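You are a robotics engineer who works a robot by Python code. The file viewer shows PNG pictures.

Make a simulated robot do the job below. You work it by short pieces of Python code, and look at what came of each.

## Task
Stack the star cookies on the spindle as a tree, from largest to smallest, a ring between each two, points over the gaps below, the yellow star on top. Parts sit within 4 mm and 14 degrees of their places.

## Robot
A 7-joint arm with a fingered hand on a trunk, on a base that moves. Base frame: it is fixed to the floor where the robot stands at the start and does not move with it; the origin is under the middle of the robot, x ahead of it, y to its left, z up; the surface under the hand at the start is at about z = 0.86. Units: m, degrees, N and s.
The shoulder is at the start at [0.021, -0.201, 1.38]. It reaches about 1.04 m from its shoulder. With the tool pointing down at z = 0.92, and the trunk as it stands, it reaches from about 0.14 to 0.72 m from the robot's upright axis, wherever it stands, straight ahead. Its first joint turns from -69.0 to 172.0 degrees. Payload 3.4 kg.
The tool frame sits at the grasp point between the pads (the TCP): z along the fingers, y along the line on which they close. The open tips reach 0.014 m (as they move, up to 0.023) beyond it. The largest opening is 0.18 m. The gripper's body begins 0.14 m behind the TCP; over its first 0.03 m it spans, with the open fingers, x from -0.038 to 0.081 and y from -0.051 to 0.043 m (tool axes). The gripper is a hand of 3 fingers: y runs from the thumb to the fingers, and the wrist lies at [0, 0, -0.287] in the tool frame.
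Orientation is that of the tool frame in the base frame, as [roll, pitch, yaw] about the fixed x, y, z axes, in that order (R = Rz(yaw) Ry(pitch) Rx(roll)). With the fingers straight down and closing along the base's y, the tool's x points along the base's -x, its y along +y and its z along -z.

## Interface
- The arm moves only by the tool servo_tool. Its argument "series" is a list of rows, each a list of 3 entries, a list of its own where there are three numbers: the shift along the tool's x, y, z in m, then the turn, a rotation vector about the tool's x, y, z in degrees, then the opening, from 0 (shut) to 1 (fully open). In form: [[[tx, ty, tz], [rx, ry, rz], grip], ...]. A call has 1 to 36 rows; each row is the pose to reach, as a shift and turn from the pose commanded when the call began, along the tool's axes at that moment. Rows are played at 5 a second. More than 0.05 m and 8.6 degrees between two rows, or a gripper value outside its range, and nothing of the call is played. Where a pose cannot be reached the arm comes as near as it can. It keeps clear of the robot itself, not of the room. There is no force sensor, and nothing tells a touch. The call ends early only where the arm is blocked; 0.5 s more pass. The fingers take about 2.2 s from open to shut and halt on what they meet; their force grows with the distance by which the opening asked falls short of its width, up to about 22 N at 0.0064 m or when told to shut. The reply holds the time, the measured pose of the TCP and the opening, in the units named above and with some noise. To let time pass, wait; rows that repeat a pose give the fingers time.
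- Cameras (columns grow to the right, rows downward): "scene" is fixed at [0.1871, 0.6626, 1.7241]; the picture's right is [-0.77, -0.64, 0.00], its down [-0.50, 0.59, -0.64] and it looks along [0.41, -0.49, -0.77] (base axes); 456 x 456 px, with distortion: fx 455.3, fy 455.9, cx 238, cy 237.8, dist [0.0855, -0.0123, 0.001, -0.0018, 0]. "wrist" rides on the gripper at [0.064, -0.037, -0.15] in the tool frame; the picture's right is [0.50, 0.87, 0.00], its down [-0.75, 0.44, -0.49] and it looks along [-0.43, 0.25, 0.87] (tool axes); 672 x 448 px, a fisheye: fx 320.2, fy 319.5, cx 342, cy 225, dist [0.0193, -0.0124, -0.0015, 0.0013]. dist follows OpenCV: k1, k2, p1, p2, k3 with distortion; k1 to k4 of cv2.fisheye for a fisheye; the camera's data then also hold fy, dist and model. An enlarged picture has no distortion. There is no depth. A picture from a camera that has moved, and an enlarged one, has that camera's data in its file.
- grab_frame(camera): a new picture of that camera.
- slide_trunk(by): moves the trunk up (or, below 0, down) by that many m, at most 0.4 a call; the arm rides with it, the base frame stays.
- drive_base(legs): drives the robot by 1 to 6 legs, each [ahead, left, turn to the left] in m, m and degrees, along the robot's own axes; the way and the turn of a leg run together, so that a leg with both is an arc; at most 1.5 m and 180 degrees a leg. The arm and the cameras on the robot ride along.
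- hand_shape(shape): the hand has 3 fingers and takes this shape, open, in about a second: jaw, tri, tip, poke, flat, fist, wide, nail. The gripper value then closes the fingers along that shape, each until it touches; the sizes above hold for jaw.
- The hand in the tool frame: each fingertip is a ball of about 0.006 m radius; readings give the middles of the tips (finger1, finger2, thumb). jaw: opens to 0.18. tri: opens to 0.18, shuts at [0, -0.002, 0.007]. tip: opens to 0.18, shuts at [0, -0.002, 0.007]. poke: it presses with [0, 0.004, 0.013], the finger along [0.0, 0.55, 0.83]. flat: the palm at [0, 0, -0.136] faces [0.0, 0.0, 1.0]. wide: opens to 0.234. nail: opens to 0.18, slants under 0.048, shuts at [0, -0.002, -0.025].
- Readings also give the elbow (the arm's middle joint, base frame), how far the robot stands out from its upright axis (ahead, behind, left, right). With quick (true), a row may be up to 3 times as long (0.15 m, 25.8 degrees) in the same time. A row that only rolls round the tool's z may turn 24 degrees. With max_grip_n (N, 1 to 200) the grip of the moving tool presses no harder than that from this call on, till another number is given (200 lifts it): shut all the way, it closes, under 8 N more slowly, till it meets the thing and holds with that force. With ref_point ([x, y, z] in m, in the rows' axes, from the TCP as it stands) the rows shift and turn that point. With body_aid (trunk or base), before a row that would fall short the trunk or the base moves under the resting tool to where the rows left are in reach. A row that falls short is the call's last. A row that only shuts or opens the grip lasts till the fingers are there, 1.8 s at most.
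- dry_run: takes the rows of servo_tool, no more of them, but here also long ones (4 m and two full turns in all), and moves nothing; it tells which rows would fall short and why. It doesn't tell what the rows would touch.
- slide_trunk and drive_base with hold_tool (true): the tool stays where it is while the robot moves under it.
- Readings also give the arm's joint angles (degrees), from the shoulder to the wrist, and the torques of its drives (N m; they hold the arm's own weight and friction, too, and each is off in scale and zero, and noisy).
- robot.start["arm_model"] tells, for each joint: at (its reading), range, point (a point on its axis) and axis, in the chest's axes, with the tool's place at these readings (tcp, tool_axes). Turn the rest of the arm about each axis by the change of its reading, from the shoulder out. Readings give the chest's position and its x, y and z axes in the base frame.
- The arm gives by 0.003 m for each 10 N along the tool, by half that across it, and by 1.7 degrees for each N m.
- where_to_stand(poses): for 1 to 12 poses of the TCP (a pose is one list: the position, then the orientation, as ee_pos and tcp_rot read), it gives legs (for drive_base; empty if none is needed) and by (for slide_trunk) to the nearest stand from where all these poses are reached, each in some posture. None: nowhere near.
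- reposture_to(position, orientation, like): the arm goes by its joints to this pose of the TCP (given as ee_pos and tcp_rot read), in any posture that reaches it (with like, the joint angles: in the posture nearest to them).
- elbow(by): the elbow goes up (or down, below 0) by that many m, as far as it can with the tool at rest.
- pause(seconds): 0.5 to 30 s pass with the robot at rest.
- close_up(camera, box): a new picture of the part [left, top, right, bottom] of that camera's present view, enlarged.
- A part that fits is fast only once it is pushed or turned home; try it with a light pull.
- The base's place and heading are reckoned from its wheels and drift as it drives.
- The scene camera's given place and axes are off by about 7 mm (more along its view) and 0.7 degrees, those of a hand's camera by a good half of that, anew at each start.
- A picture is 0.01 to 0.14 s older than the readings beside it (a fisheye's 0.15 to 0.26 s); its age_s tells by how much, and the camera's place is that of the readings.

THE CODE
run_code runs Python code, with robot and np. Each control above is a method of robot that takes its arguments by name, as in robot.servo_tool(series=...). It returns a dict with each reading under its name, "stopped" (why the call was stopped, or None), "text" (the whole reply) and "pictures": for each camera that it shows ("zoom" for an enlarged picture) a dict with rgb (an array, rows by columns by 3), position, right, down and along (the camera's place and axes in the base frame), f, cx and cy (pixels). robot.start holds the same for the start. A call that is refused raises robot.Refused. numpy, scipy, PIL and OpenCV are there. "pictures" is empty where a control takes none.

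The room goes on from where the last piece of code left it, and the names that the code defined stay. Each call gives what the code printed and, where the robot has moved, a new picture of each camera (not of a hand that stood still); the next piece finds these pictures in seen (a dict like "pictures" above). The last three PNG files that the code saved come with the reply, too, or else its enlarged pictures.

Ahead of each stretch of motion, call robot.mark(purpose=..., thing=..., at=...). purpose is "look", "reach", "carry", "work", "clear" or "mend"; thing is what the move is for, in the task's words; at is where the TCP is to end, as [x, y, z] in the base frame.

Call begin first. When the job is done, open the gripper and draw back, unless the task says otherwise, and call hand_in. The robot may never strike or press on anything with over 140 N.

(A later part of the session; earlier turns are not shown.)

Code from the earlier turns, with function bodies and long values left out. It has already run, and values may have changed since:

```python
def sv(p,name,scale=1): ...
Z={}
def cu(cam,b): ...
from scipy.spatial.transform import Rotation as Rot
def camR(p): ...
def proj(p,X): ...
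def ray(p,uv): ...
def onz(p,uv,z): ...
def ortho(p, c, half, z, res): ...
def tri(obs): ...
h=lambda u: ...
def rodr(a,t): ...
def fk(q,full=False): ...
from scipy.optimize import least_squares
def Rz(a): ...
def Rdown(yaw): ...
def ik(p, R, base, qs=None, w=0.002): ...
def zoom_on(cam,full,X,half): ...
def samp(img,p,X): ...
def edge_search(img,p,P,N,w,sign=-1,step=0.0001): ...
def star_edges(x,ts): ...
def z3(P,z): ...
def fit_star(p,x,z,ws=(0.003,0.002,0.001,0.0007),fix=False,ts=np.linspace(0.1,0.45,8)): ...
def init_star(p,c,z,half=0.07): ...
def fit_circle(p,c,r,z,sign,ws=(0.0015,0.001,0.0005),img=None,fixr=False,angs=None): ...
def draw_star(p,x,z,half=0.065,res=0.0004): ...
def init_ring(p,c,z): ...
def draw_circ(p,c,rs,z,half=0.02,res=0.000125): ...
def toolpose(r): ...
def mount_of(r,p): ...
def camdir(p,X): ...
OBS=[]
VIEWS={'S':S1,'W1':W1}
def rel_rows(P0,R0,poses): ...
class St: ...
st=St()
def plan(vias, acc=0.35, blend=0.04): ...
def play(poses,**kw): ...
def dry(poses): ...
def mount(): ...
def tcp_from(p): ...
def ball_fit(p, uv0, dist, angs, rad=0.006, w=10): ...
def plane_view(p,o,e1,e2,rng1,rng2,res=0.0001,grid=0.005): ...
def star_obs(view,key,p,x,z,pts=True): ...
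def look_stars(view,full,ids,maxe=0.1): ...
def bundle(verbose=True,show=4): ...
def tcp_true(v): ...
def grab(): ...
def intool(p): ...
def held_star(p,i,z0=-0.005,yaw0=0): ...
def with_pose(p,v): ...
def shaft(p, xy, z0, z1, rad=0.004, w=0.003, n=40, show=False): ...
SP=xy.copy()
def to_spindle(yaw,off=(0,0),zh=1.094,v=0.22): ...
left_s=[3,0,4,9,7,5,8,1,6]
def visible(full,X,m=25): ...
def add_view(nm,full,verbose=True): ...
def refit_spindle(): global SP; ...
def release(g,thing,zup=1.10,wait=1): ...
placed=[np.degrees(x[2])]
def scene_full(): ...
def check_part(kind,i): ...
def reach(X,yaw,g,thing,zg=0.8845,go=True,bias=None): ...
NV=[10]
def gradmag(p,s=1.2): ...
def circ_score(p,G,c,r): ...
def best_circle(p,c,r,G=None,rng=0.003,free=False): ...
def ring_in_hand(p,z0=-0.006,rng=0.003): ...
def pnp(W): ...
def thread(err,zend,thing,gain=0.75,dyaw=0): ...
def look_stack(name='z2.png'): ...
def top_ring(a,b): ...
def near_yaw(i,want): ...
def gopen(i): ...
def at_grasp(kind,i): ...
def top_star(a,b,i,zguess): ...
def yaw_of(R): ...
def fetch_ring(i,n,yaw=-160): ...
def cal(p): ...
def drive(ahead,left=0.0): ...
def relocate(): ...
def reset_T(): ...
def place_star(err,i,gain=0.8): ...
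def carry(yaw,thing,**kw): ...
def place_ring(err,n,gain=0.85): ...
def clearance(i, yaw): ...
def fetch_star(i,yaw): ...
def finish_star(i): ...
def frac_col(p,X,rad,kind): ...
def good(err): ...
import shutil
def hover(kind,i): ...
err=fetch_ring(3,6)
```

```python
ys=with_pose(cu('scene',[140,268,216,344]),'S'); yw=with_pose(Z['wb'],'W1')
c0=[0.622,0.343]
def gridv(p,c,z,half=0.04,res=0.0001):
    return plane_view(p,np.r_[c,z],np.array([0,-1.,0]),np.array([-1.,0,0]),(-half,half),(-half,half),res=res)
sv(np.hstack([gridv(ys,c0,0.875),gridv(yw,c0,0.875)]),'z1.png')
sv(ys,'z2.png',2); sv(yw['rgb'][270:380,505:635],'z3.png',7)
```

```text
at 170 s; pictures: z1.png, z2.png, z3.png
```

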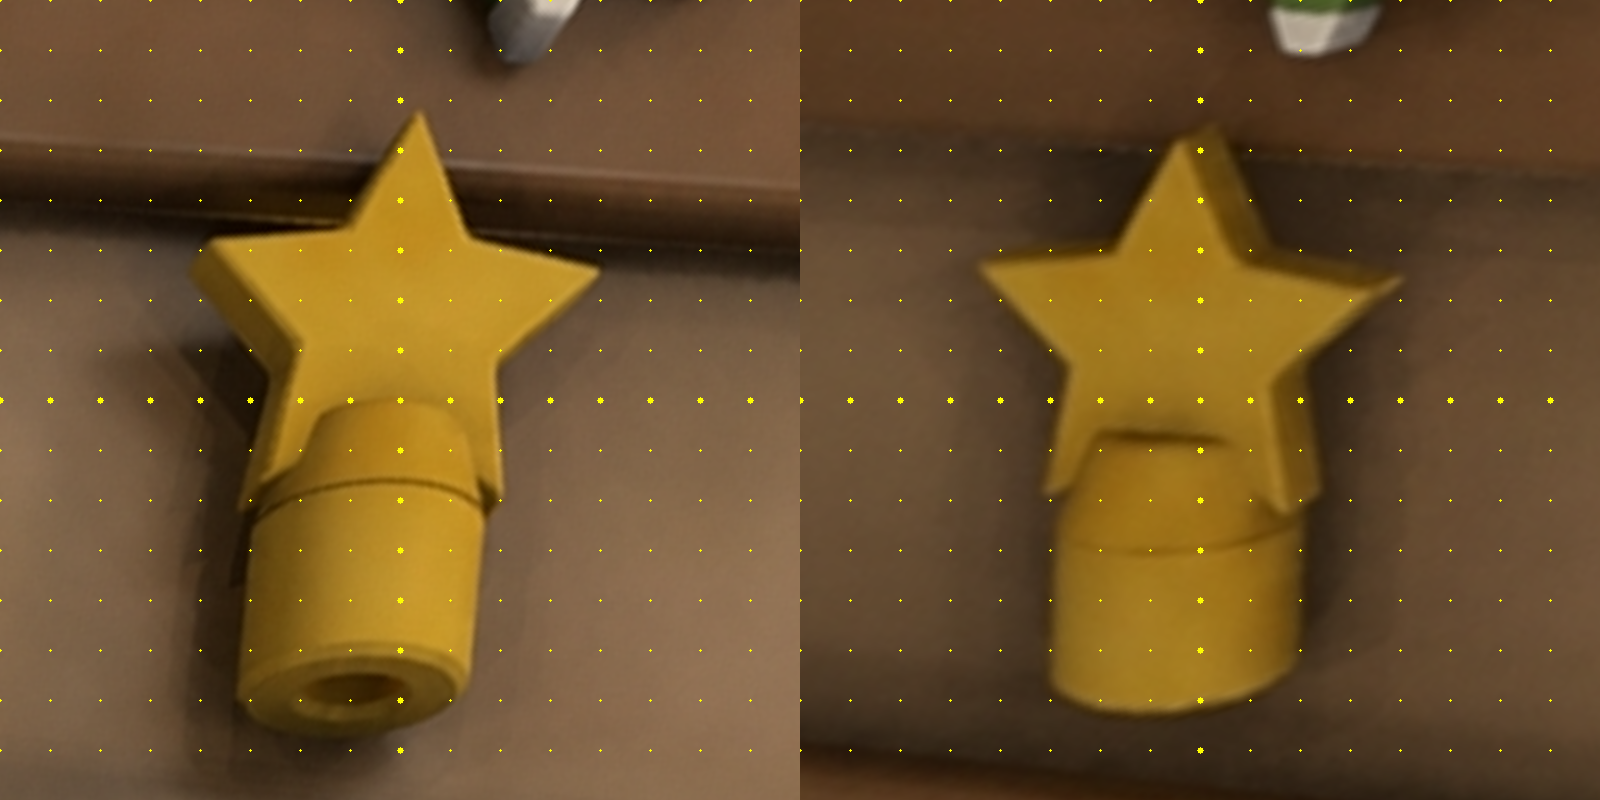

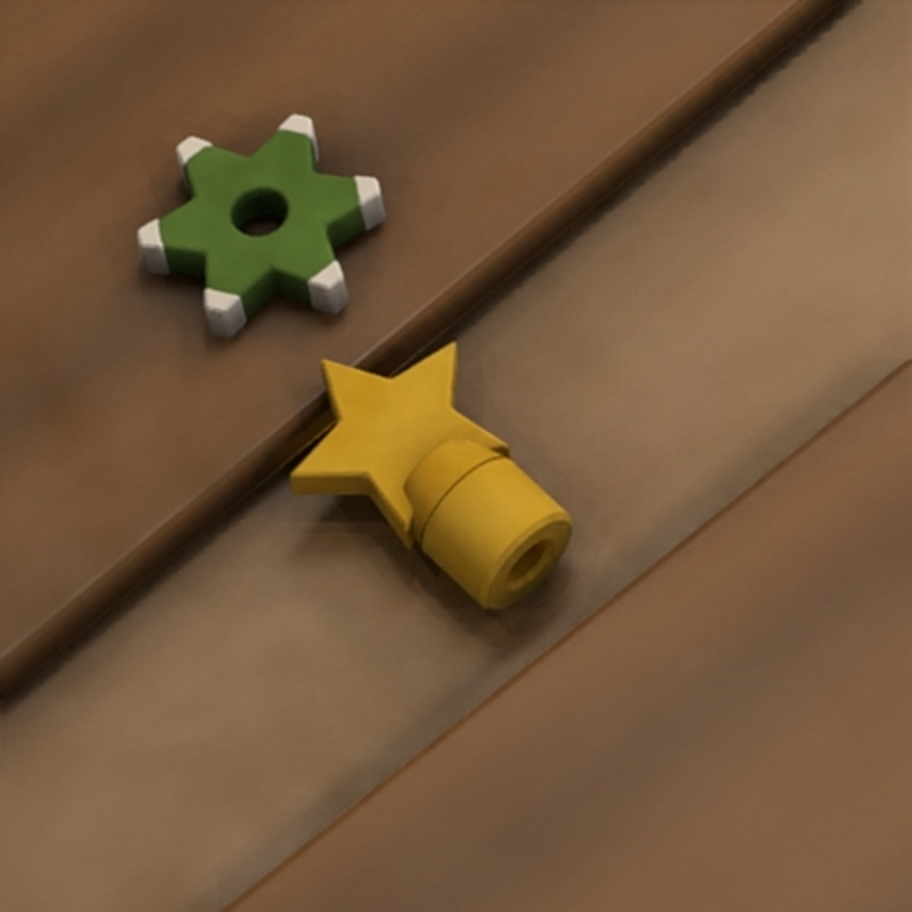

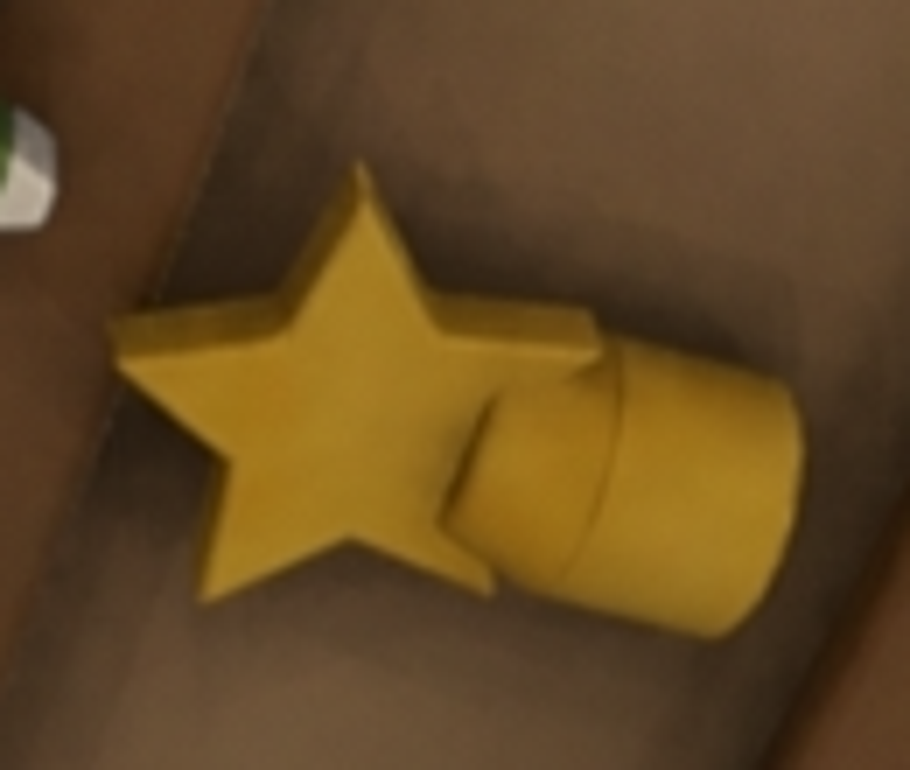

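```python
def g2w(px,c=c0,z=0.875,half=0.04,res=0.0001): return np.array([c[0]+half-px[1]*res,c[1]+half-px[0]*res,z])
A_=dict(top=((419,111),(381,142)),R=((600,269),(571,293)),L=((212,240),(180,266)),vUL=((353,231),(317,256)),vUR=((468,239),(437,264)),vL=((303,343),(272,367)),vR=((496,368),(470,387)))
TP={}
for k,(a,b) in A_.items():
    X,res=tri([(ys,proj(ys,g2w(a))),(yw,proj(yw,g2w(b)))]); TP[k]=X; print(k,X.round(4),np.round(np.array(res)*1e3,2))
Pm=np.array(list(TP.values())); cf=np.linalg.lstsq(np.c_[Pm[:,:2]-Pm[:,:2].mean(0),np.ones(7)],Pm[:,2],rcond=None)[0]; print('slope x,y deg',np.degrees(cf[:2]),cf[2])
print('bore centre ray',[onz(ys,proj(ys,g2w((353,690))),z).round(4) for z in (0.872,0.873,0.874)])
print('board edge',[onz(ys,proj(ys,g2w(p)),0.8722).round(4) for p in ((0,133),(800,185))],[onz(yw,proj(yw,g2w(p)),0.8722).round(4) for p in ((0,125),(800,178))])
print(st.last['chest position'],st.last['robot x, y, heading'])
def Ry(a): return Rot.from_euler('y',a,degrees=True).as_matrix()
bs=(0.2564+0.006,-0.1753+0.002,75.3)
def ikpath(poses,hz,q):
    out=[]
    for p,R in poses:
        q,e,m=ik(p,R,(*bs,hz),q); a,B,P,A=fk(q,True); Rb=Rz(bs[2]); el=Rb@(P[3]+[0,-0.006,0])+[bs[0],bs[1],hz]; wr=Rb@(P[5]+[0,-0.006,0])+[bs[0],bs[1],hz]
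        out.append((q,e,m,el,wr,Rb@A[5]))
    return out
for hz in (1.38,1.27):
  for psi in (-95,):
    for al in (90,110,135,160):
        Rp=Rz(-5)@Ry(-23)@Rz(5)@Rdown(psi); Rf=Rz(al)@Ry(-90)@Rz(5)@Rp
        rv=Rot.from_matrix(Rf@Rp.T).as_rotvec(); p0=np.array([0.626,0.343,0.885]); p1=np.array([0.626,0.343,1.0]); p2=np.r_[SP,1.14]; p3=np.r_[SP,1.088]
        poses=[(p0,Rp),(p1,Rp)]+[(p1+(p2-p1)*s+[0,0,0.08*np.sin(np.pi*s)],Rot.from_rotvec(rv*s).as_matrix()@Rp) for s in np.linspace(0,1,9)[1:]]+[(p3,Rf)]
        o=ikpath(poses,hz,np.array(st.last['joint angles']))
        print(hz,psi,al,'rot',np.degrees(np.linalg.norm(rv)).round(),'maxerr',round(max(x[1] for x in o),1),'min margin',round(min(x[2] for x in o)),'pick',o[0][0].round(),'end',o[-1][0].round(),'elbow',o[-1][3].round(2),'wrist',o[-1][4].round(3),'j6 axis',o[-1][5].round(2))
print(Rp[:,2],Rf[:,2])
```

```text
top [0.6486 0.3426 0.8793] [0.1 0.1]
R [0.6334 0.3243 0.8783] [0.04 0.04]
L [0.6362 0.363  0.8785] [0.08 0.08]
vUL [0.6371 0.3491 0.8788] [0.09 0.09]
vUR [0.6363 0.3375 0.8785] [0.04 0.04]
vL [0.6261 0.3539 0.8783] [0. 0.]
vR [0.6239 0.3345 0.8778] [0.07 0.07]
slope x,y deg [2.94905971 0.37144544] 0.8784791210540431
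bore centre ray [array([0.5945, 0.3466, 0.872 ]), array([0.594, 0.347, 0.873]), array([0.5935, 0.3473, 0.874 ])]
board edge [array([0.6503, 0.3821, 0.8722]), array([0.6451, 0.3018, 0.8722])] [array([0.6491, 0.3847, 0.8722]), array([0.6438, 0.3042, 0.8722])]
[0.2643, -0.1707, 1.3833] [0.2564, -0.1753, 75.3]
1.38 -95 90 rot 123.0 maxerr 28.8 min margin 0 pick [  73.   31. -104.   91.   62.  -87.  -32.] end [  -4.   60.  -62.  110. -111.  -73.  -38.] elbow [ 0.77 -0.29  1.17] wrist [ 0.532 -0.106  0.976] j6 axis [-0.79 -0.24  0.56]
1.38 -95 110 rot 135.0 maxerr 0.0 min margin 0 pick [  73.   31. -104.   91.   62.  -87.  -32.] end [  11.   70.  -73.  106. -122.  -70.  -14.] elbow [ 0.81 -0.26  1.23] wrist [ 0.623 -0.09   0.976] j6 axis [-0.88 -0.42  0.22]
1.38 -95 135 rot 152.0 maxerr 12.4 min margin 0 pick [  73.   31. -104.   91.   62.  -87.  -32.] end [  37.   72.  -91.   96. -140.  -74.   16.] elbow [ 0.83 -0.21  1.27] wrist [ 0.719 -0.029  0.976] j6 axis [-0.76 -0.6  -0.26]
1.38 -95 160 rot 169.0 maxerr 12.6 min margin 0 pick [  73.   31. -104.   91.   62.  -87.  -32.] end [  58.   64. -106.   82. -154.  -88.   37.] elbow [ 0.82 -0.13  1.27] wrist [0.781 0.068 0.976] j6 axis [-0.49 -0.67 -0.56]
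1.27 -95 90 rot 123.0 maxerr 58.5 min margin 0 pick [  90.   33. -110.  100.   74.  -90.  -30.] end [  -5.   70.  -58.  129. -102.  -70.  -47.] elbow [ 0.8  -0.29  1.12] wrist [ 0.532 -0.106  0.976] j6 axis [-0.68 -0.29  0.68]
1.27 -95 110 rot 135.0 maxerr 46.1 min margin 0 pick [  90.   33. -110.  100.   74.  -90.  -30.] end [   8.   82.  -64.  123. -115.  -64.  -17.] elbow [ 0.83 -0.28  1.2 ] wrist [ 0.623 -0.09   0.976] j6 axis [-0.86 -0.44  0.27]
1.27 -95 135 rot 152.0 maxerr 56.3 min margin 0 pick [  90.   33. -110.  100.   74.  -90.  -30.] end [  32.   84.  -75.  112. -139.  -64.   22.] elbow [ 0.84 -0.26  1.22] wrist [ 0.719 -0.029  0.976] j6 axis [-0.76 -0.55 -0.34]
1.27 -95 160 rot 169.0 maxerr 133.6 min margin 0 pick [  90.   33. -110.  100.   74.  -90.  -30.] end [  19.   -9.   62.  135.  128. -115. -172.] elbow [ 0.47 -0.06  0.91] wrist [ 0.771 -0.017  1.12 ] j6 axis [ 0.36  0.89 -0.27]
[ 0.38924428 -0.03405446 -0.92050485] [-0.86499162  0.3148312   0.39073113]
at 170 s; pictures: none, as the robot has not moved
```

```python
print(check_part('s',5))
robot.mark(purpose='reach',thing='seventh star cookie',at=(st.P+[0.010,0.039,0]).tolist())
r=drive(0.04)
W=grab(); nm,n,rms=pnp(W); p,R=tcp_true(nm); print('true-cmd',((p-st.P)*1e3).round(1),round(yaw_of(R)-yaw_of(st.R),2),n,round(rms,2)); reset_T()
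d=p-st.P-np.array([-0.0005,0,0]); st.P=st.P+np.r_[d[:2]*0.7,0]
i=5; r=reach(st.X[('s',i)],near_yaw(i,-150),gopen(i),'seventh star cookie',zg=0.8838)
if isinstance(r,dict): print(at_grasp('s',i))
```

```text
check s 5 [-0.01 -0.06] 0.033 True
True
[ 0.2564 -0.1753 75.3   ] [ 0.2666 -0.1329 74.9   ] None None [0.5445, 0.195, 1.1022] [-180.0, 0.0, -145.1] 171.3
true-cmd [-1.4  0.5 -1.6] 0.41 6 1.83
T [ 1.   5.3 -4.2] 0.14
15 rows t 174.8 stopped None pos [0.7233 0.4794 0.8843] err mm [-2.7 -2.2  0.5] rot [-179.8, 0.2, -153.1] gap 0.0529
  tips [[0.0288, 0.0159, 0.0072], [-0.0275, 0.0175, 0.007], [-0.0001, -0.0331, 0.0078]] q [69.3, 27.4, -83.4, 54.6, 76.1, -77.0, -13.9] elbow [0.6952, 0.1163, 1.2619]
  EXTRA {"joints allow a turn about the tool's z of": [190.0, -150.0]}
at grasp: in tool [-2.44 -0.4 ] z -5.1 yaw -0.2 fit 0.034 torques [24.63, 1.1, 5.6, 2.01, -0.62, 0.03, 0.38]
{'d': array([0.00378817, 0.00234259]), 'z': np.float64(-0.005082439809628941), 'yaw': np.float64(-0.23261374149166703), 'e': 0.03391587109091187}
at 175 s; pictures: scene, wrist, z1.png
```

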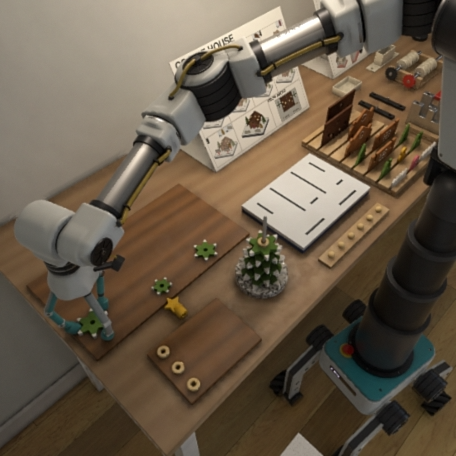

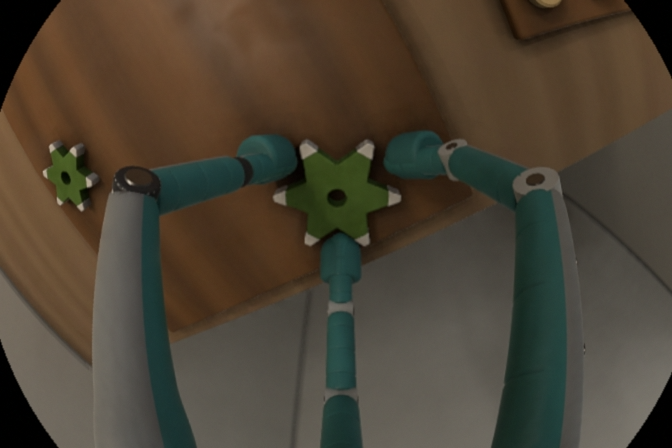

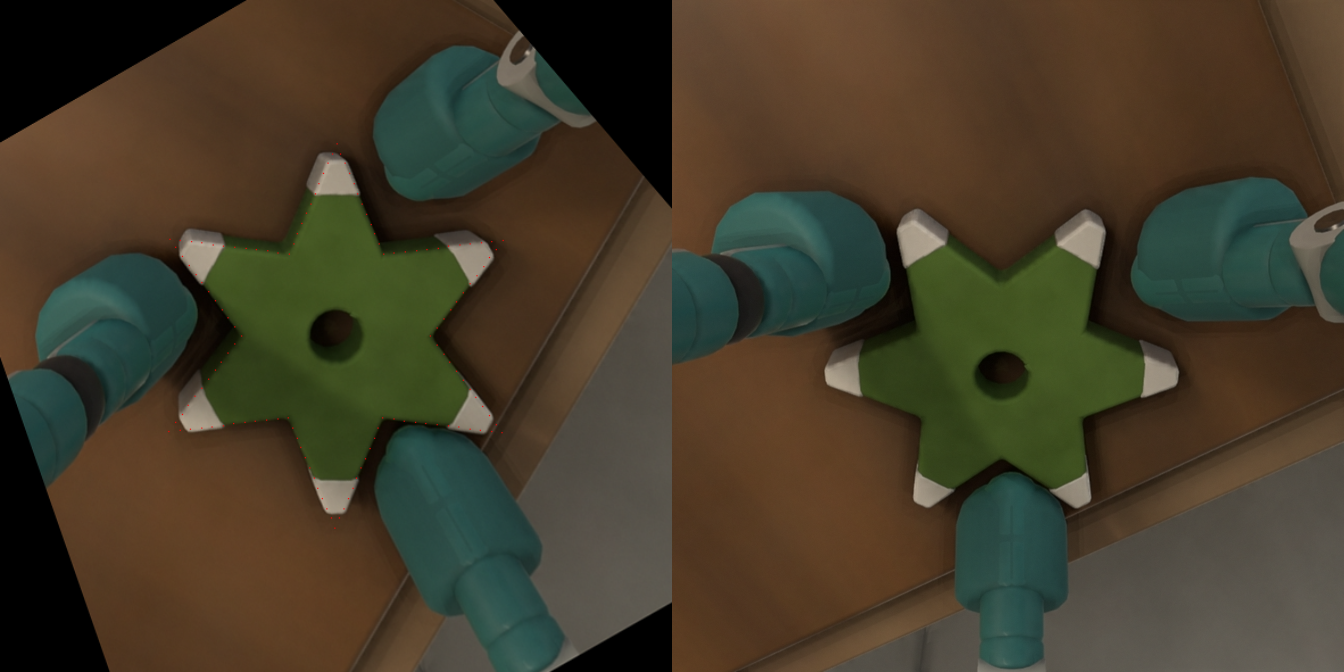

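```python
def pnp(W,sxy=0.0015):
    NV[0]+=1; nm='W%d'%NV[0]
    n0=len(OBS); n=add_view(nm,W,False); new=OBS[n0:]; del OBS[n0:]; del VIEWS[nm]
    cf=cal(W); o0,R0=cf['position'],camR(cf)
    def f(y):
        R=Rot.from_rotvec(y[3:]).as_matrix()@R0; o=o0+y[:3]+0.15*np.cross(y[3:],[0,0,1]); out=[y[:3]/[sxy,sxy,0.0012],y[3:]/0.0018]
        for _,k,d in new: q=(st.X[k]-o)@R; out.append((q-d*np.linalg.norm(q))/0.00015)
        return np.concatenate(out)
    s=least_squares(f,np.zeros(6),loss='soft_l1',x_scale=1e-3); y=s.x
    st.cams[nm]=(o0+y[:3]+0.15*np.cross(y[3:],[0,0,1]),Rot.from_rotvec(y[3:]).as_matrix()@R0)
    return nm,n,np.sqrt(np.mean(s.fun**2))
d=st.ag['d']; st.P=st.P-np.r_[d*0.7,0]
true=np.r_[st.X[('s',5)][:2],0]-st.R@np.array([-0.00244,0.0004,0]); dT=true-toolpose(st.last)[0]; dT[2]=0; print('reckoning offset',dT*1e3); st.T=(dT,np.eye(3))
left_s.remove(5); hd=np.radians(st.last['robot x, y, heading'][2]); ZH=1.10
r=carry(placed[0],'seventh star cookie',dz=-0.0012,dxy=d*0.85,off=(0.001+0.04*np.cos(hd),0.04*np.sin(hd))); ZH=1.09
zw=cu('wrist',[290,140,390,240]); c,rr,e=best_circle(intool(zw),[0.002,0,-0.004],0.0052,rng=0.004,free=True); print(c,rr,e)
if e>2.5 and abs(rr-0.00515)<0.0002 and r['stopped'] is None:
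    robot.mark(purpose='carry',thing='seventh star cookie',at=[SP[0],SP[1],1.10])
    r=drive(-0.04); pnp(grab(),0.005); reset_T(); err=hover('s',5); print('true-cmd',(tcp_true('W%d'%NV[0])[0]-st.P)*1e3,yaw_of(tcp_true('W%d'%NV[0])[1]),yaw_of(st.R))
```

```text
reckoning offset [-1.1199345 -0.1190765  0.       ]
18 rows t 178.8 stopped None pos [0.5463 0.197  1.1012] err mm [ 1.6 -1.4  1.2] rot [180.0, -0.3, -129.0] gap 0.0373
  tips [[0.0205, 0.0129, 0.0068], [-0.0217, 0.0121, 0.0072], [0.0001, -0.023, 0.0068]] q [77.1, 58.8, -76.6, 141.7, 87.8, -96.8, 16.1] elbow [0.8255, -0.0312, 1.3518]
  EXTRA {"joints allow a turn about the tool's z of": [150.0, -180.0]}
[ 0.00211159 -0.00096517 -0.004     ] 0.005117281946811056 2.9041653748557645
[ 0.2668 -0.1382 75.1   ] [ 0.2591 -0.1708 75.2   ] None None [0.5346, 0.1581, 1.1022] [180.0, -0.3, -129.0] 180.2
T [-1.2 -0.1  1. ] 0.08
hole r 5.11
in tool [ 2.03 -0.49] z -4.0 z tri -4.7 e 3.3 | landmarks 3 rms 0.46 tcp [0.5338 0.1576 1.1023]
wrist err [-0.11 -1.93] z 1.0983 | scene err [ 0.01 -0.84] r 5.29 5.5 | tri [ 0.2 -1.5] 1.0976 [0.27 0.27] | shaft 0.1 0.2 0.65
true-cmd [-2.70095335 -8.72257741  2.31183551] -128.86750822071824 -129.27800754452807
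at 180 s; pictures: scene, wrist, z1.png
```

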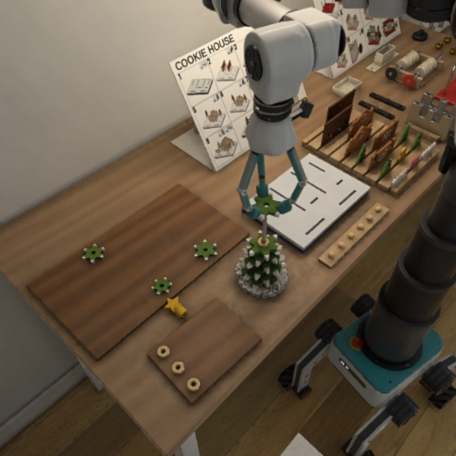

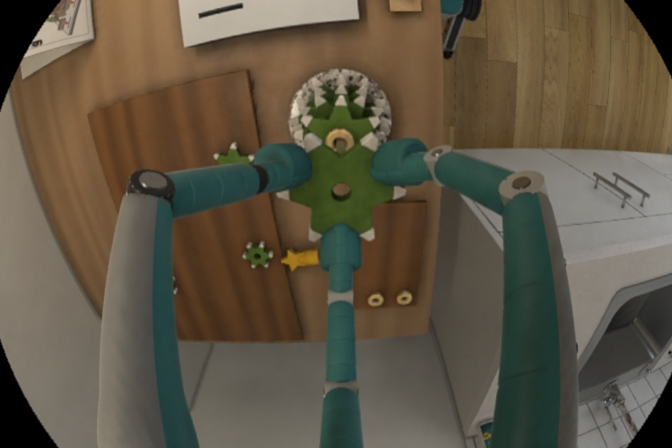

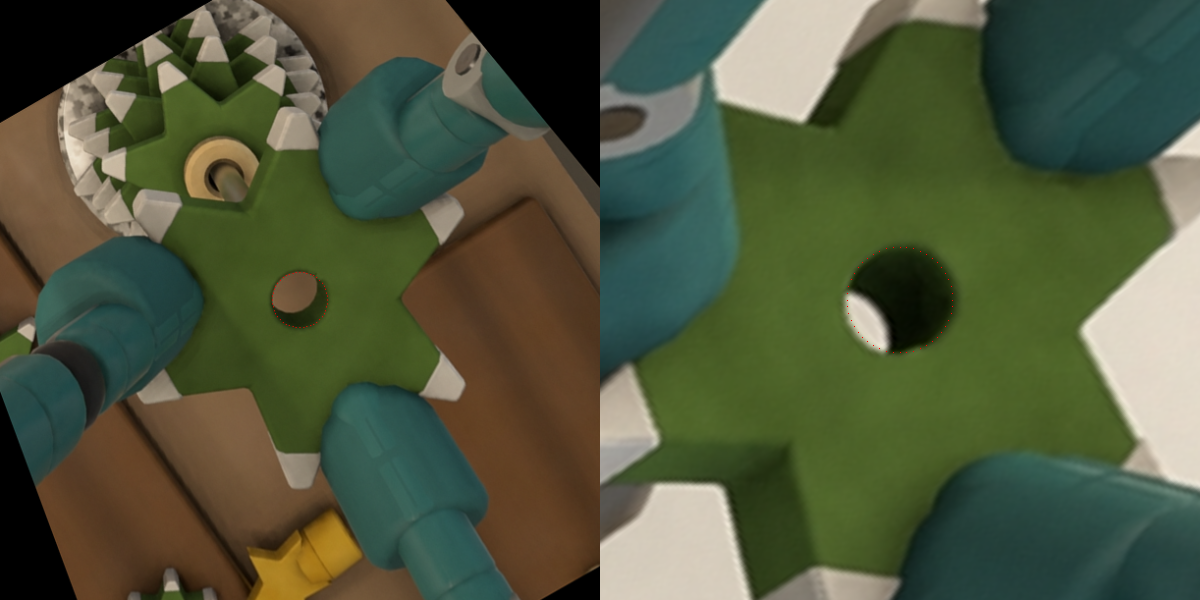

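```python
pnp(grab(),0.005); reset_T(); err=hover('s',5); p,R=tcp_true('W%d'%NV[0]); print('true-cmd',(p-st.P)*1e3,yaw_of(R),yaw_of(st.R))
st.P=np.r_[p[:2]-[-0.0008,0.0],st.P[2]]; st.R=Rz(0.35)@st.R
if good(err):
    shutil.copy('z1.png','zh.png'); place_star(err,5); print(np.round(placed,1),st.top, st.last['robot x, y, heading'])
    p,R=tcp_true('W%d'%NV[0]); print('true-cmd',(p-st.P)*1e3,yaw_of(R),yaw_of(st.R))
```

```text
T [-1.  -0.1  1. ] 0.1
hole r 5.1
in tool [ 2.1  -0.45] z -4.0 z tri -4.8 e 3.23 | landmarks 3 rms 0.45 tcp [0.5338 0.1576 1.1024]
wrist err [-0.08 -1.98] z 1.0984 | scene err [-0.02 -0.8 ] r 5.29 5.5 | tri [ 0.22 -1.52] 1.0976 [0.26 0.26] | shaft 0.1 0.15 0.65
true-cmd [-2.66697249 -8.69493687  2.36701126] -128.86018440118394 -129.27800754452807
9 rows t 182.5 stopped None pos [0.5333 0.1584 1.0031] err mm [-1.1 -0.4  1.3] rot [180.0, -0.3, -128.8] gap 0.0371
  tips [[0.0206, 0.0121, 0.006], [-0.0217, 0.0121, 0.0072], [0.0001, -0.023, 0.0068]] q [66.0, 58.0, -83.9, 138.6, 70.9, -90.1, 14.0] elbow [0.8087, -0.0786, 1.3018]
  EXTRA {"joints allow a turn about the tool's z of": [160.0, -190.0]}
  torques [13.85, 2.94, 6.55, 2.76, -0.58, 0.15, 0.37]
7 rows t 185.4 stopped None pos [0.5344 0.1597 1.1028] err mm [-0.   0.9  2.8] rot [180.0, -0.2, -129.0] gap 0.0537
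  tips [[0.0295, 0.0159, 0.0066], [-0.0281, 0.0163, 0.0071], [0.0001, -0.0331, 0.0064]] q [77.1, 58.7, -76.2, 141.7, 88.0, -97.0, 16.1] elbow [0.8142, -0.0693, 1.3492]
  EXTRA {"joints allow a turn about the tool's z of": [150.0, -180.0]}
star top [-0.68 -0.71] 0.9978 pitch 17.8 yaw w/s [-129.3 -129.3] Rv [18.34 18.11 18.21] 0.04 0.06 [0.32 0.32]
[-129.4 -159.5 -128.3 -159.5 -129.4 -160.1 -129.3] 0.9979350642281377 [0.2592, -0.1707, 75.2]
true-cmd [-1.33298578  0.29169591  0.98505738] -128.9102856074211 -128.92800754452807
at 185 s; pictures: scene, wrist, zh.png, z2.png, z3.png
```

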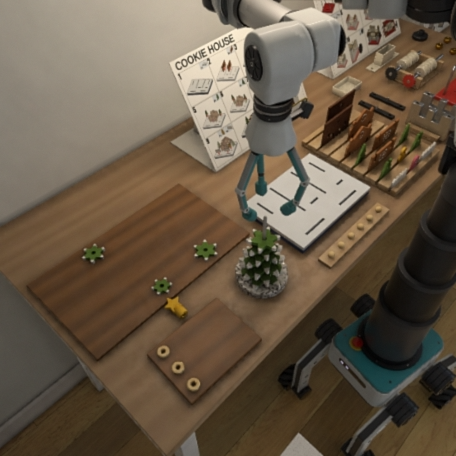

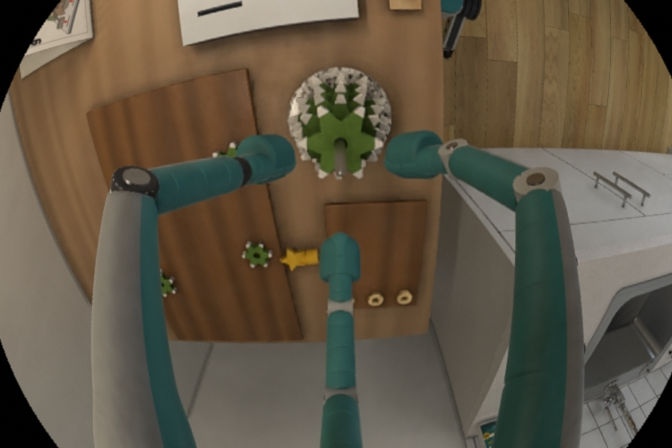

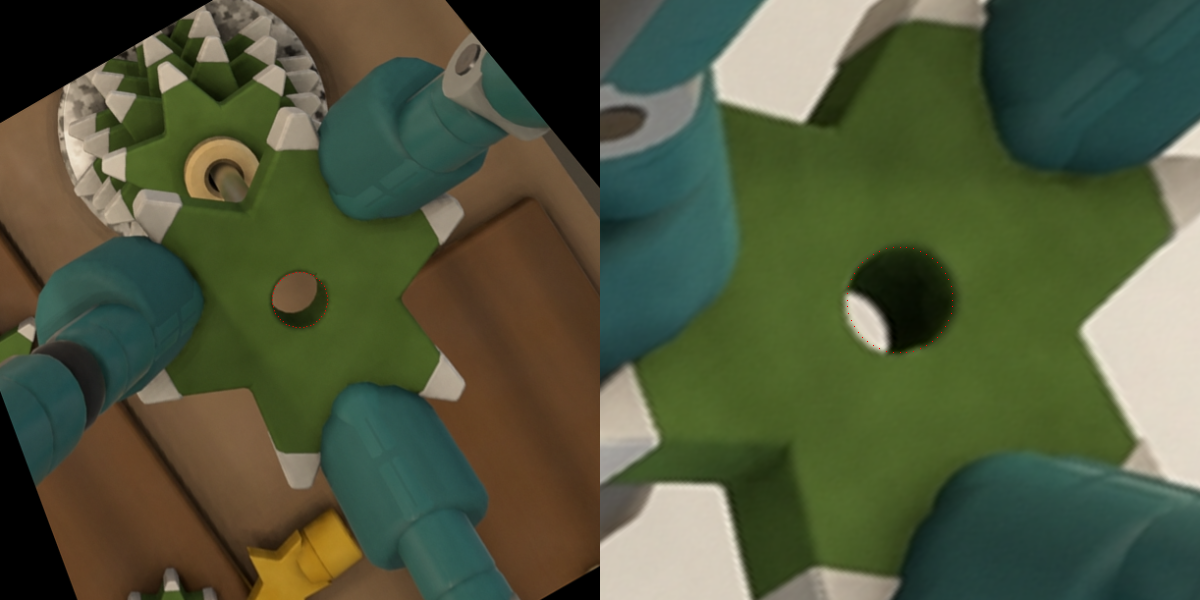

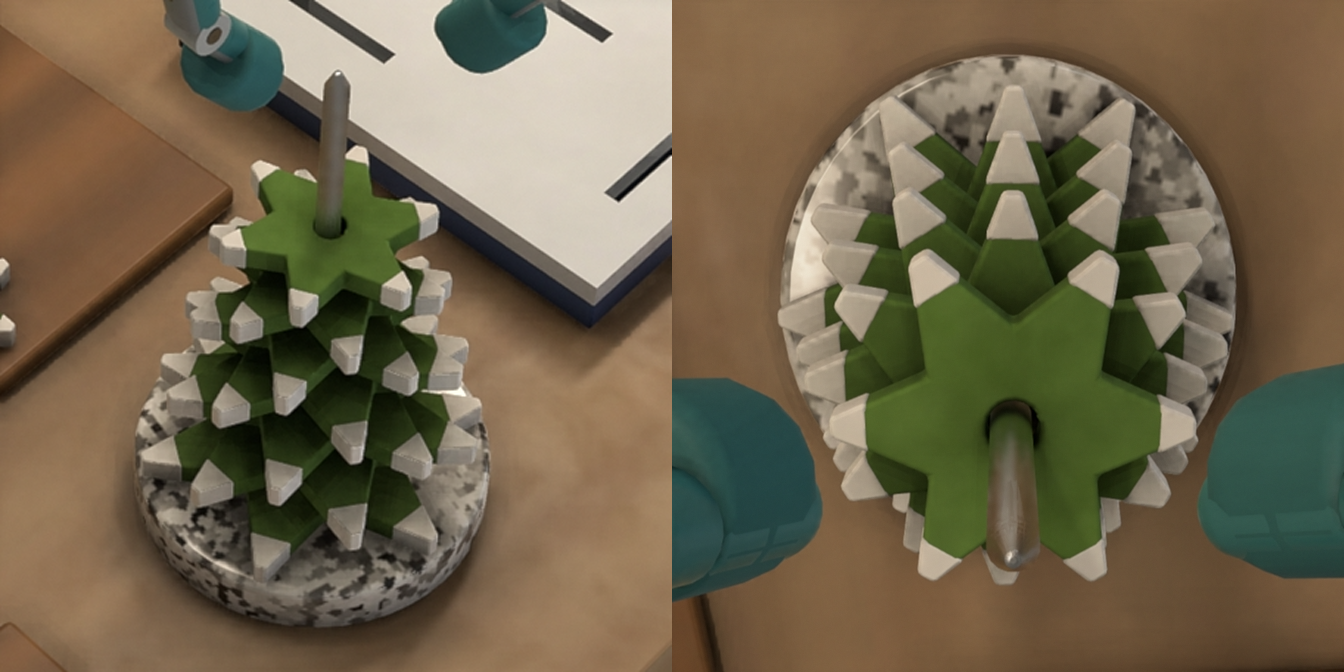

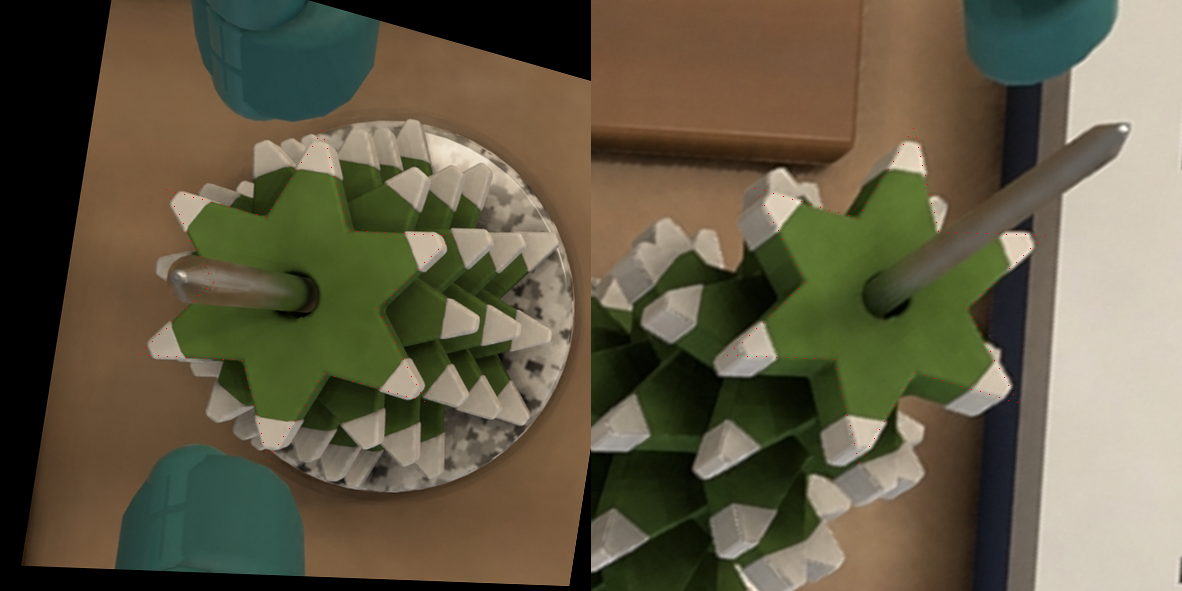

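```python
err=fetch_ring(2,7,yaw=-150)
if good(err):
    shutil.copy('z1.png','zh.png'); X=place_ring(err,7)
```

```text
check r 2 [-0.   -0.01] 0.015 True
14 rows t 188.9 stopped None pos [0.4751 0.447  0.8857] err mm [-0.6  0.8  1.9] rot [-180.0, -0.3, -150.0] gap 0.0346
  tips [[0.0203, 0.0117, 0.0066], [-0.0218, 0.012, 0.0072], [-0.0009, -0.0257, 0.0073]] q [67.2, 16.0, -86.3, 69.3, 70.2, -79.8, 9.4] elbow [0.6194, 0.116, 1.2465]
  EXTRA {"joints allow a turn about the tool's z of": [170.0, -180.0]}
at grasp: in tool [1.91 1.3 ] z -5.3 yaw 0 fit 5.222 torques [23.12, -0.61, 5.83, 2.78, -0.35, 0.02, 0.41]
16 rows t 192.9 stopped None pos [0.5335 0.1602 1.0918] err mm [-0.6  0.8  1.8] rot [-179.7, -0.4, -145.2] gap 0.0198
  tips [[0.0127, 0.0083, 0.0065], [-0.0152, 0.0092, 0.0072], [-0.0006, -0.0142, 0.0072]] q [74.3, 58.2, -75.2, 141.2, 86.3, -97.5, 32.1] elbow [0.8104, -0.0688, 1.3382]
  EXTRA {"joints allow a turn about the tool's z of": [140.0, -200.0]}
in tool [-0.02 -1.23] z -4.9 z tri -4.7 e 3.29 | landmarks 4 rms 0.39 tcp [0.5337 0.159  1.092 ]
wrist err [0.79 1.8 ] z 1.0871 | scene err [0.89 1.54] r 4.76 5.4 | tri [0.78 1.72] 1.0874 [0.03 0.03] | shaft 0.1 0.0 0.6
8 rows t 195.0 stopped None pos [0.5332 0.1578 1.014 ] err mm [-0.3 -0.1  2.6] rot [-179.7, -0.1, -144.8] gap 0.0201
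  tips [[0.0127, 0.0083, 0.0065], [-0.0152, 0.0092, 0.0072], [-0.0006, -0.0142, 0.0072]] q [65.9, 58.0, -82.2, 139.3, 72.1, -91.6, 30.1] elbow [0.809, -0.0782, 1.3036]
  EXTRA {"joints allow a turn about the tool's z of": [140.0, -200.0]}
  torques [14.11, 2.97, 6.93, 2.86, -0.68, 0.1, 0.34]
7 rows t 197.8 stopped None pos [0.5329 0.1578 1.1021] err mm [-0.6 -0.1  2.1] rot [-179.7, -0.1, -144.8] gap 0.0341
  tips [[0.0202, 0.0117, 0.0065], [-0.0198, 0.0119, 0.0071], [0.0002, -0.0232, 0.0078]] q [74.6, 58.1, -74.0, 141.8, 87.2, -98.4, 32.3] elbow [0.8115, -0.0675, 1.3446]
  EXTRA {"joints allow a turn about the tool's z of": [140.0, -200.0]}
ring wall top [ 0.06 -0.48] 1.0058 over star top 7.9 [0.02 0.02]
at 198 s; pictures: scene, wrist, zh.png, z1.png, z2.png
```

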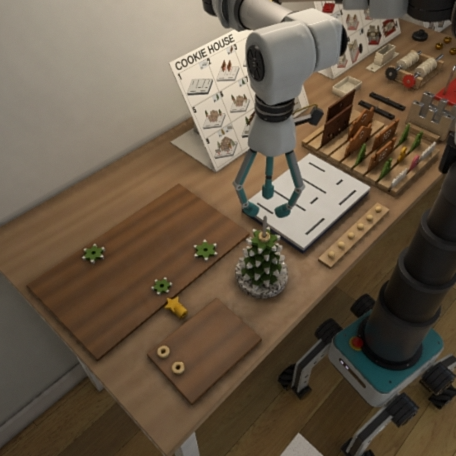

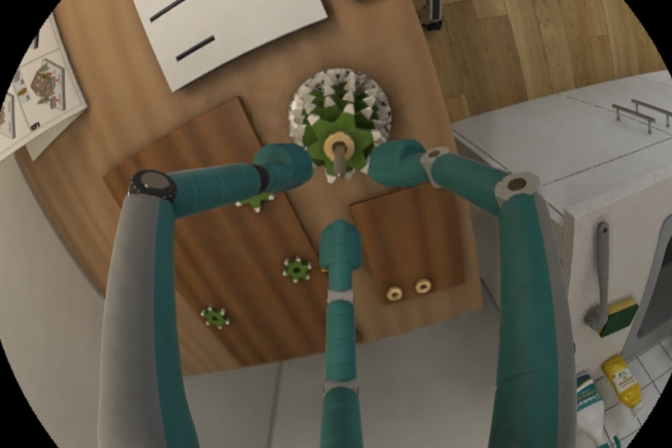

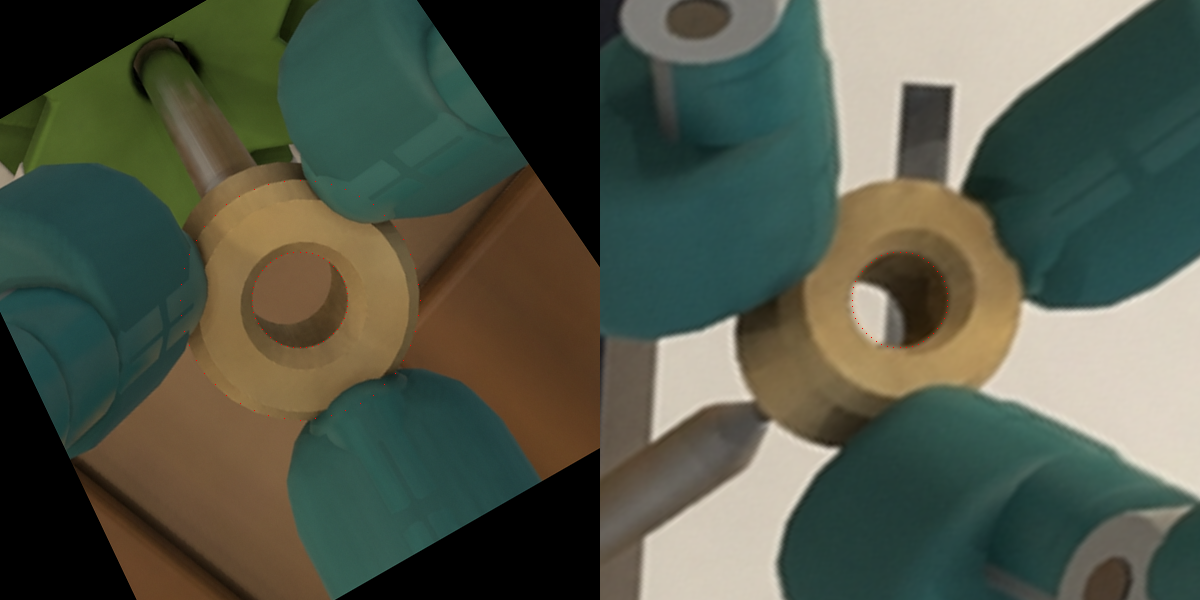

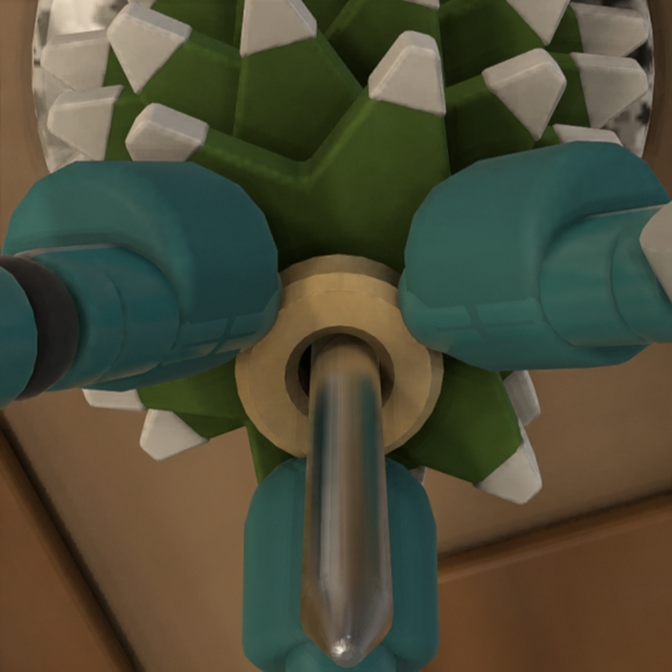

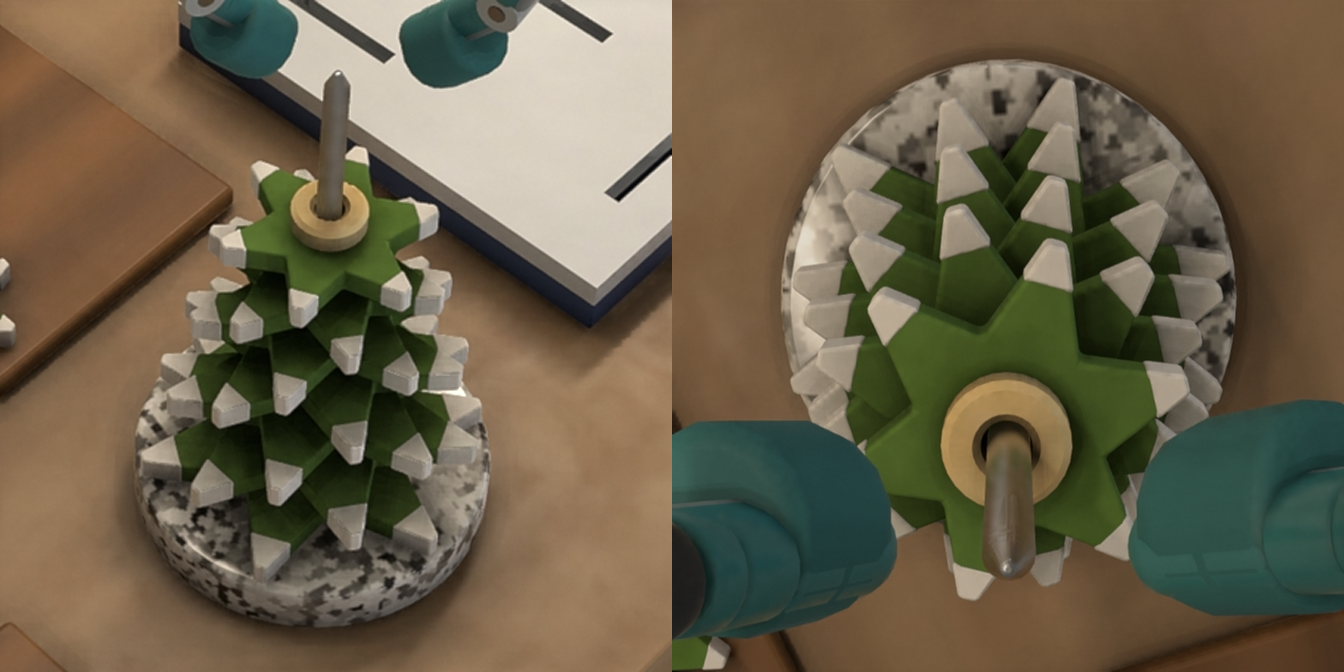

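```python
err=fetch_star(8,near_yaw(8,-160))
if good(err):
    shutil.copy('z1.png','zh.png'); place_star(err,8); print(np.round(placed,1),st.top)
```

```text
check s 8 [-0.01 -0.07] 0.03 True
12 rows t 200.6 stopped None pos [0.6742 0.1928 0.8853] err mm [-0.6  0.4  1.5] rot [179.9, -0.2, -164.3] gap 0.0486
  tips [[0.0258, 0.0145, 0.0076], [-0.0266, 0.0143, 0.0071], [0.0005, -0.0307, 0.0068]] q [55.9, 63.4, -84.9, 116.1, 64.5, -74.2, 25.2] elbow [0.8193, -0.1242, 1.283]
  EXTRA {"joints allow a turn about the tool's z of": [150.0, -200.0]}
at grasp: in tool [2.54 0.27] z -3.9 yaw -0.0 fit 0.026 torques [14.22, 6.58, 7.41, 3.69, -0.71, 0.11, 0.38]
14 rows t 204.4 stopped None pos [0.5349 0.1602 1.0923] err mm [-0.2  1.3  2.3] rot [-179.9, -0.2, -159.4] gap 0.0337
  tips [[0.0185, 0.0108, 0.0067], [-0.0194, 0.011, 0.0068], [0.0001, -0.0218, 0.007]] q [75.1, 58.6, -75.6, 141.5, 86.4, -97.2, 46.2] elbow [0.8118, -0.0681, 1.3431]
  EXTRA {"joints allow a turn about the tool's z of": [120.0, -210.0]}
hole r 5.12
in tool [ 1.52 -0.13] z -4.0 z tri -4.0 e 3.57 | landmarks 3 rms 0.19 tcp [0.5347 0.1588 1.0938]
wrist err [1.02 0.21] z 1.0898 | scene err [1.13 0.28] r 5.21 4.9 | tri [1.11 0.25] 1.0898 [0.08 0.08] | shaft 0.1 0.1 0.37
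7 rows t 206.2 stopped None pos [0.5342 0.159  1.02  ] err mm [0.  0.3 1.1] rot [-179.9, -0.2, -159.4] gap 0.0333
  tips [[0.0185, 0.0108, 0.0067], [-0.0194, 0.011, 0.0068], [0.0001, -0.0218, 0.007]] q [66.9, 58.2, -81.1, 139.7, 73.9, -92.3, 44.7] elbow [0.808, -0.0758, 1.3053]
  EXTRA {"joints allow a turn about the tool's z of": [130.0, -220.0]}
  torques [14.66, 3.16, 6.38, 3.69, -0.71, 0.16, 0.42]
7 rows t 209.0 stopped None pos [0.5327 0.16   1.1012] err mm [-1.5  1.3  1.2] rot [180.0, -0.2, -159.4] gap 0.0491
  tips [[0.0265, 0.0149, 0.0079], [-0.0256, 0.0159, 0.0073], [0.0004, -0.0314, 0.0068]] q [75.6, 58.3, -74.9, 141.6, 87.5, -97.7, 46.6] elbow [0.8118, -0.0671, 1.3467]
  EXTRA {"joints allow a turn about the tool's z of": [120.0, -210.0]}
star top [-0.32 -0.71] 1.0159 pitch 18.0 yaw w/s [-159.9 -159.6] Rv [16.49 16.41 16.33] 0.04 0.06 [0.08 0.08]
[-129.4 -159.5 -128.3 -159.5 -129.4 -160.1 -129.3 -159.9] 1.0159203528025726
at 209 s; pictures: scene, wrist, zh.png, z2.png, z3.png
```

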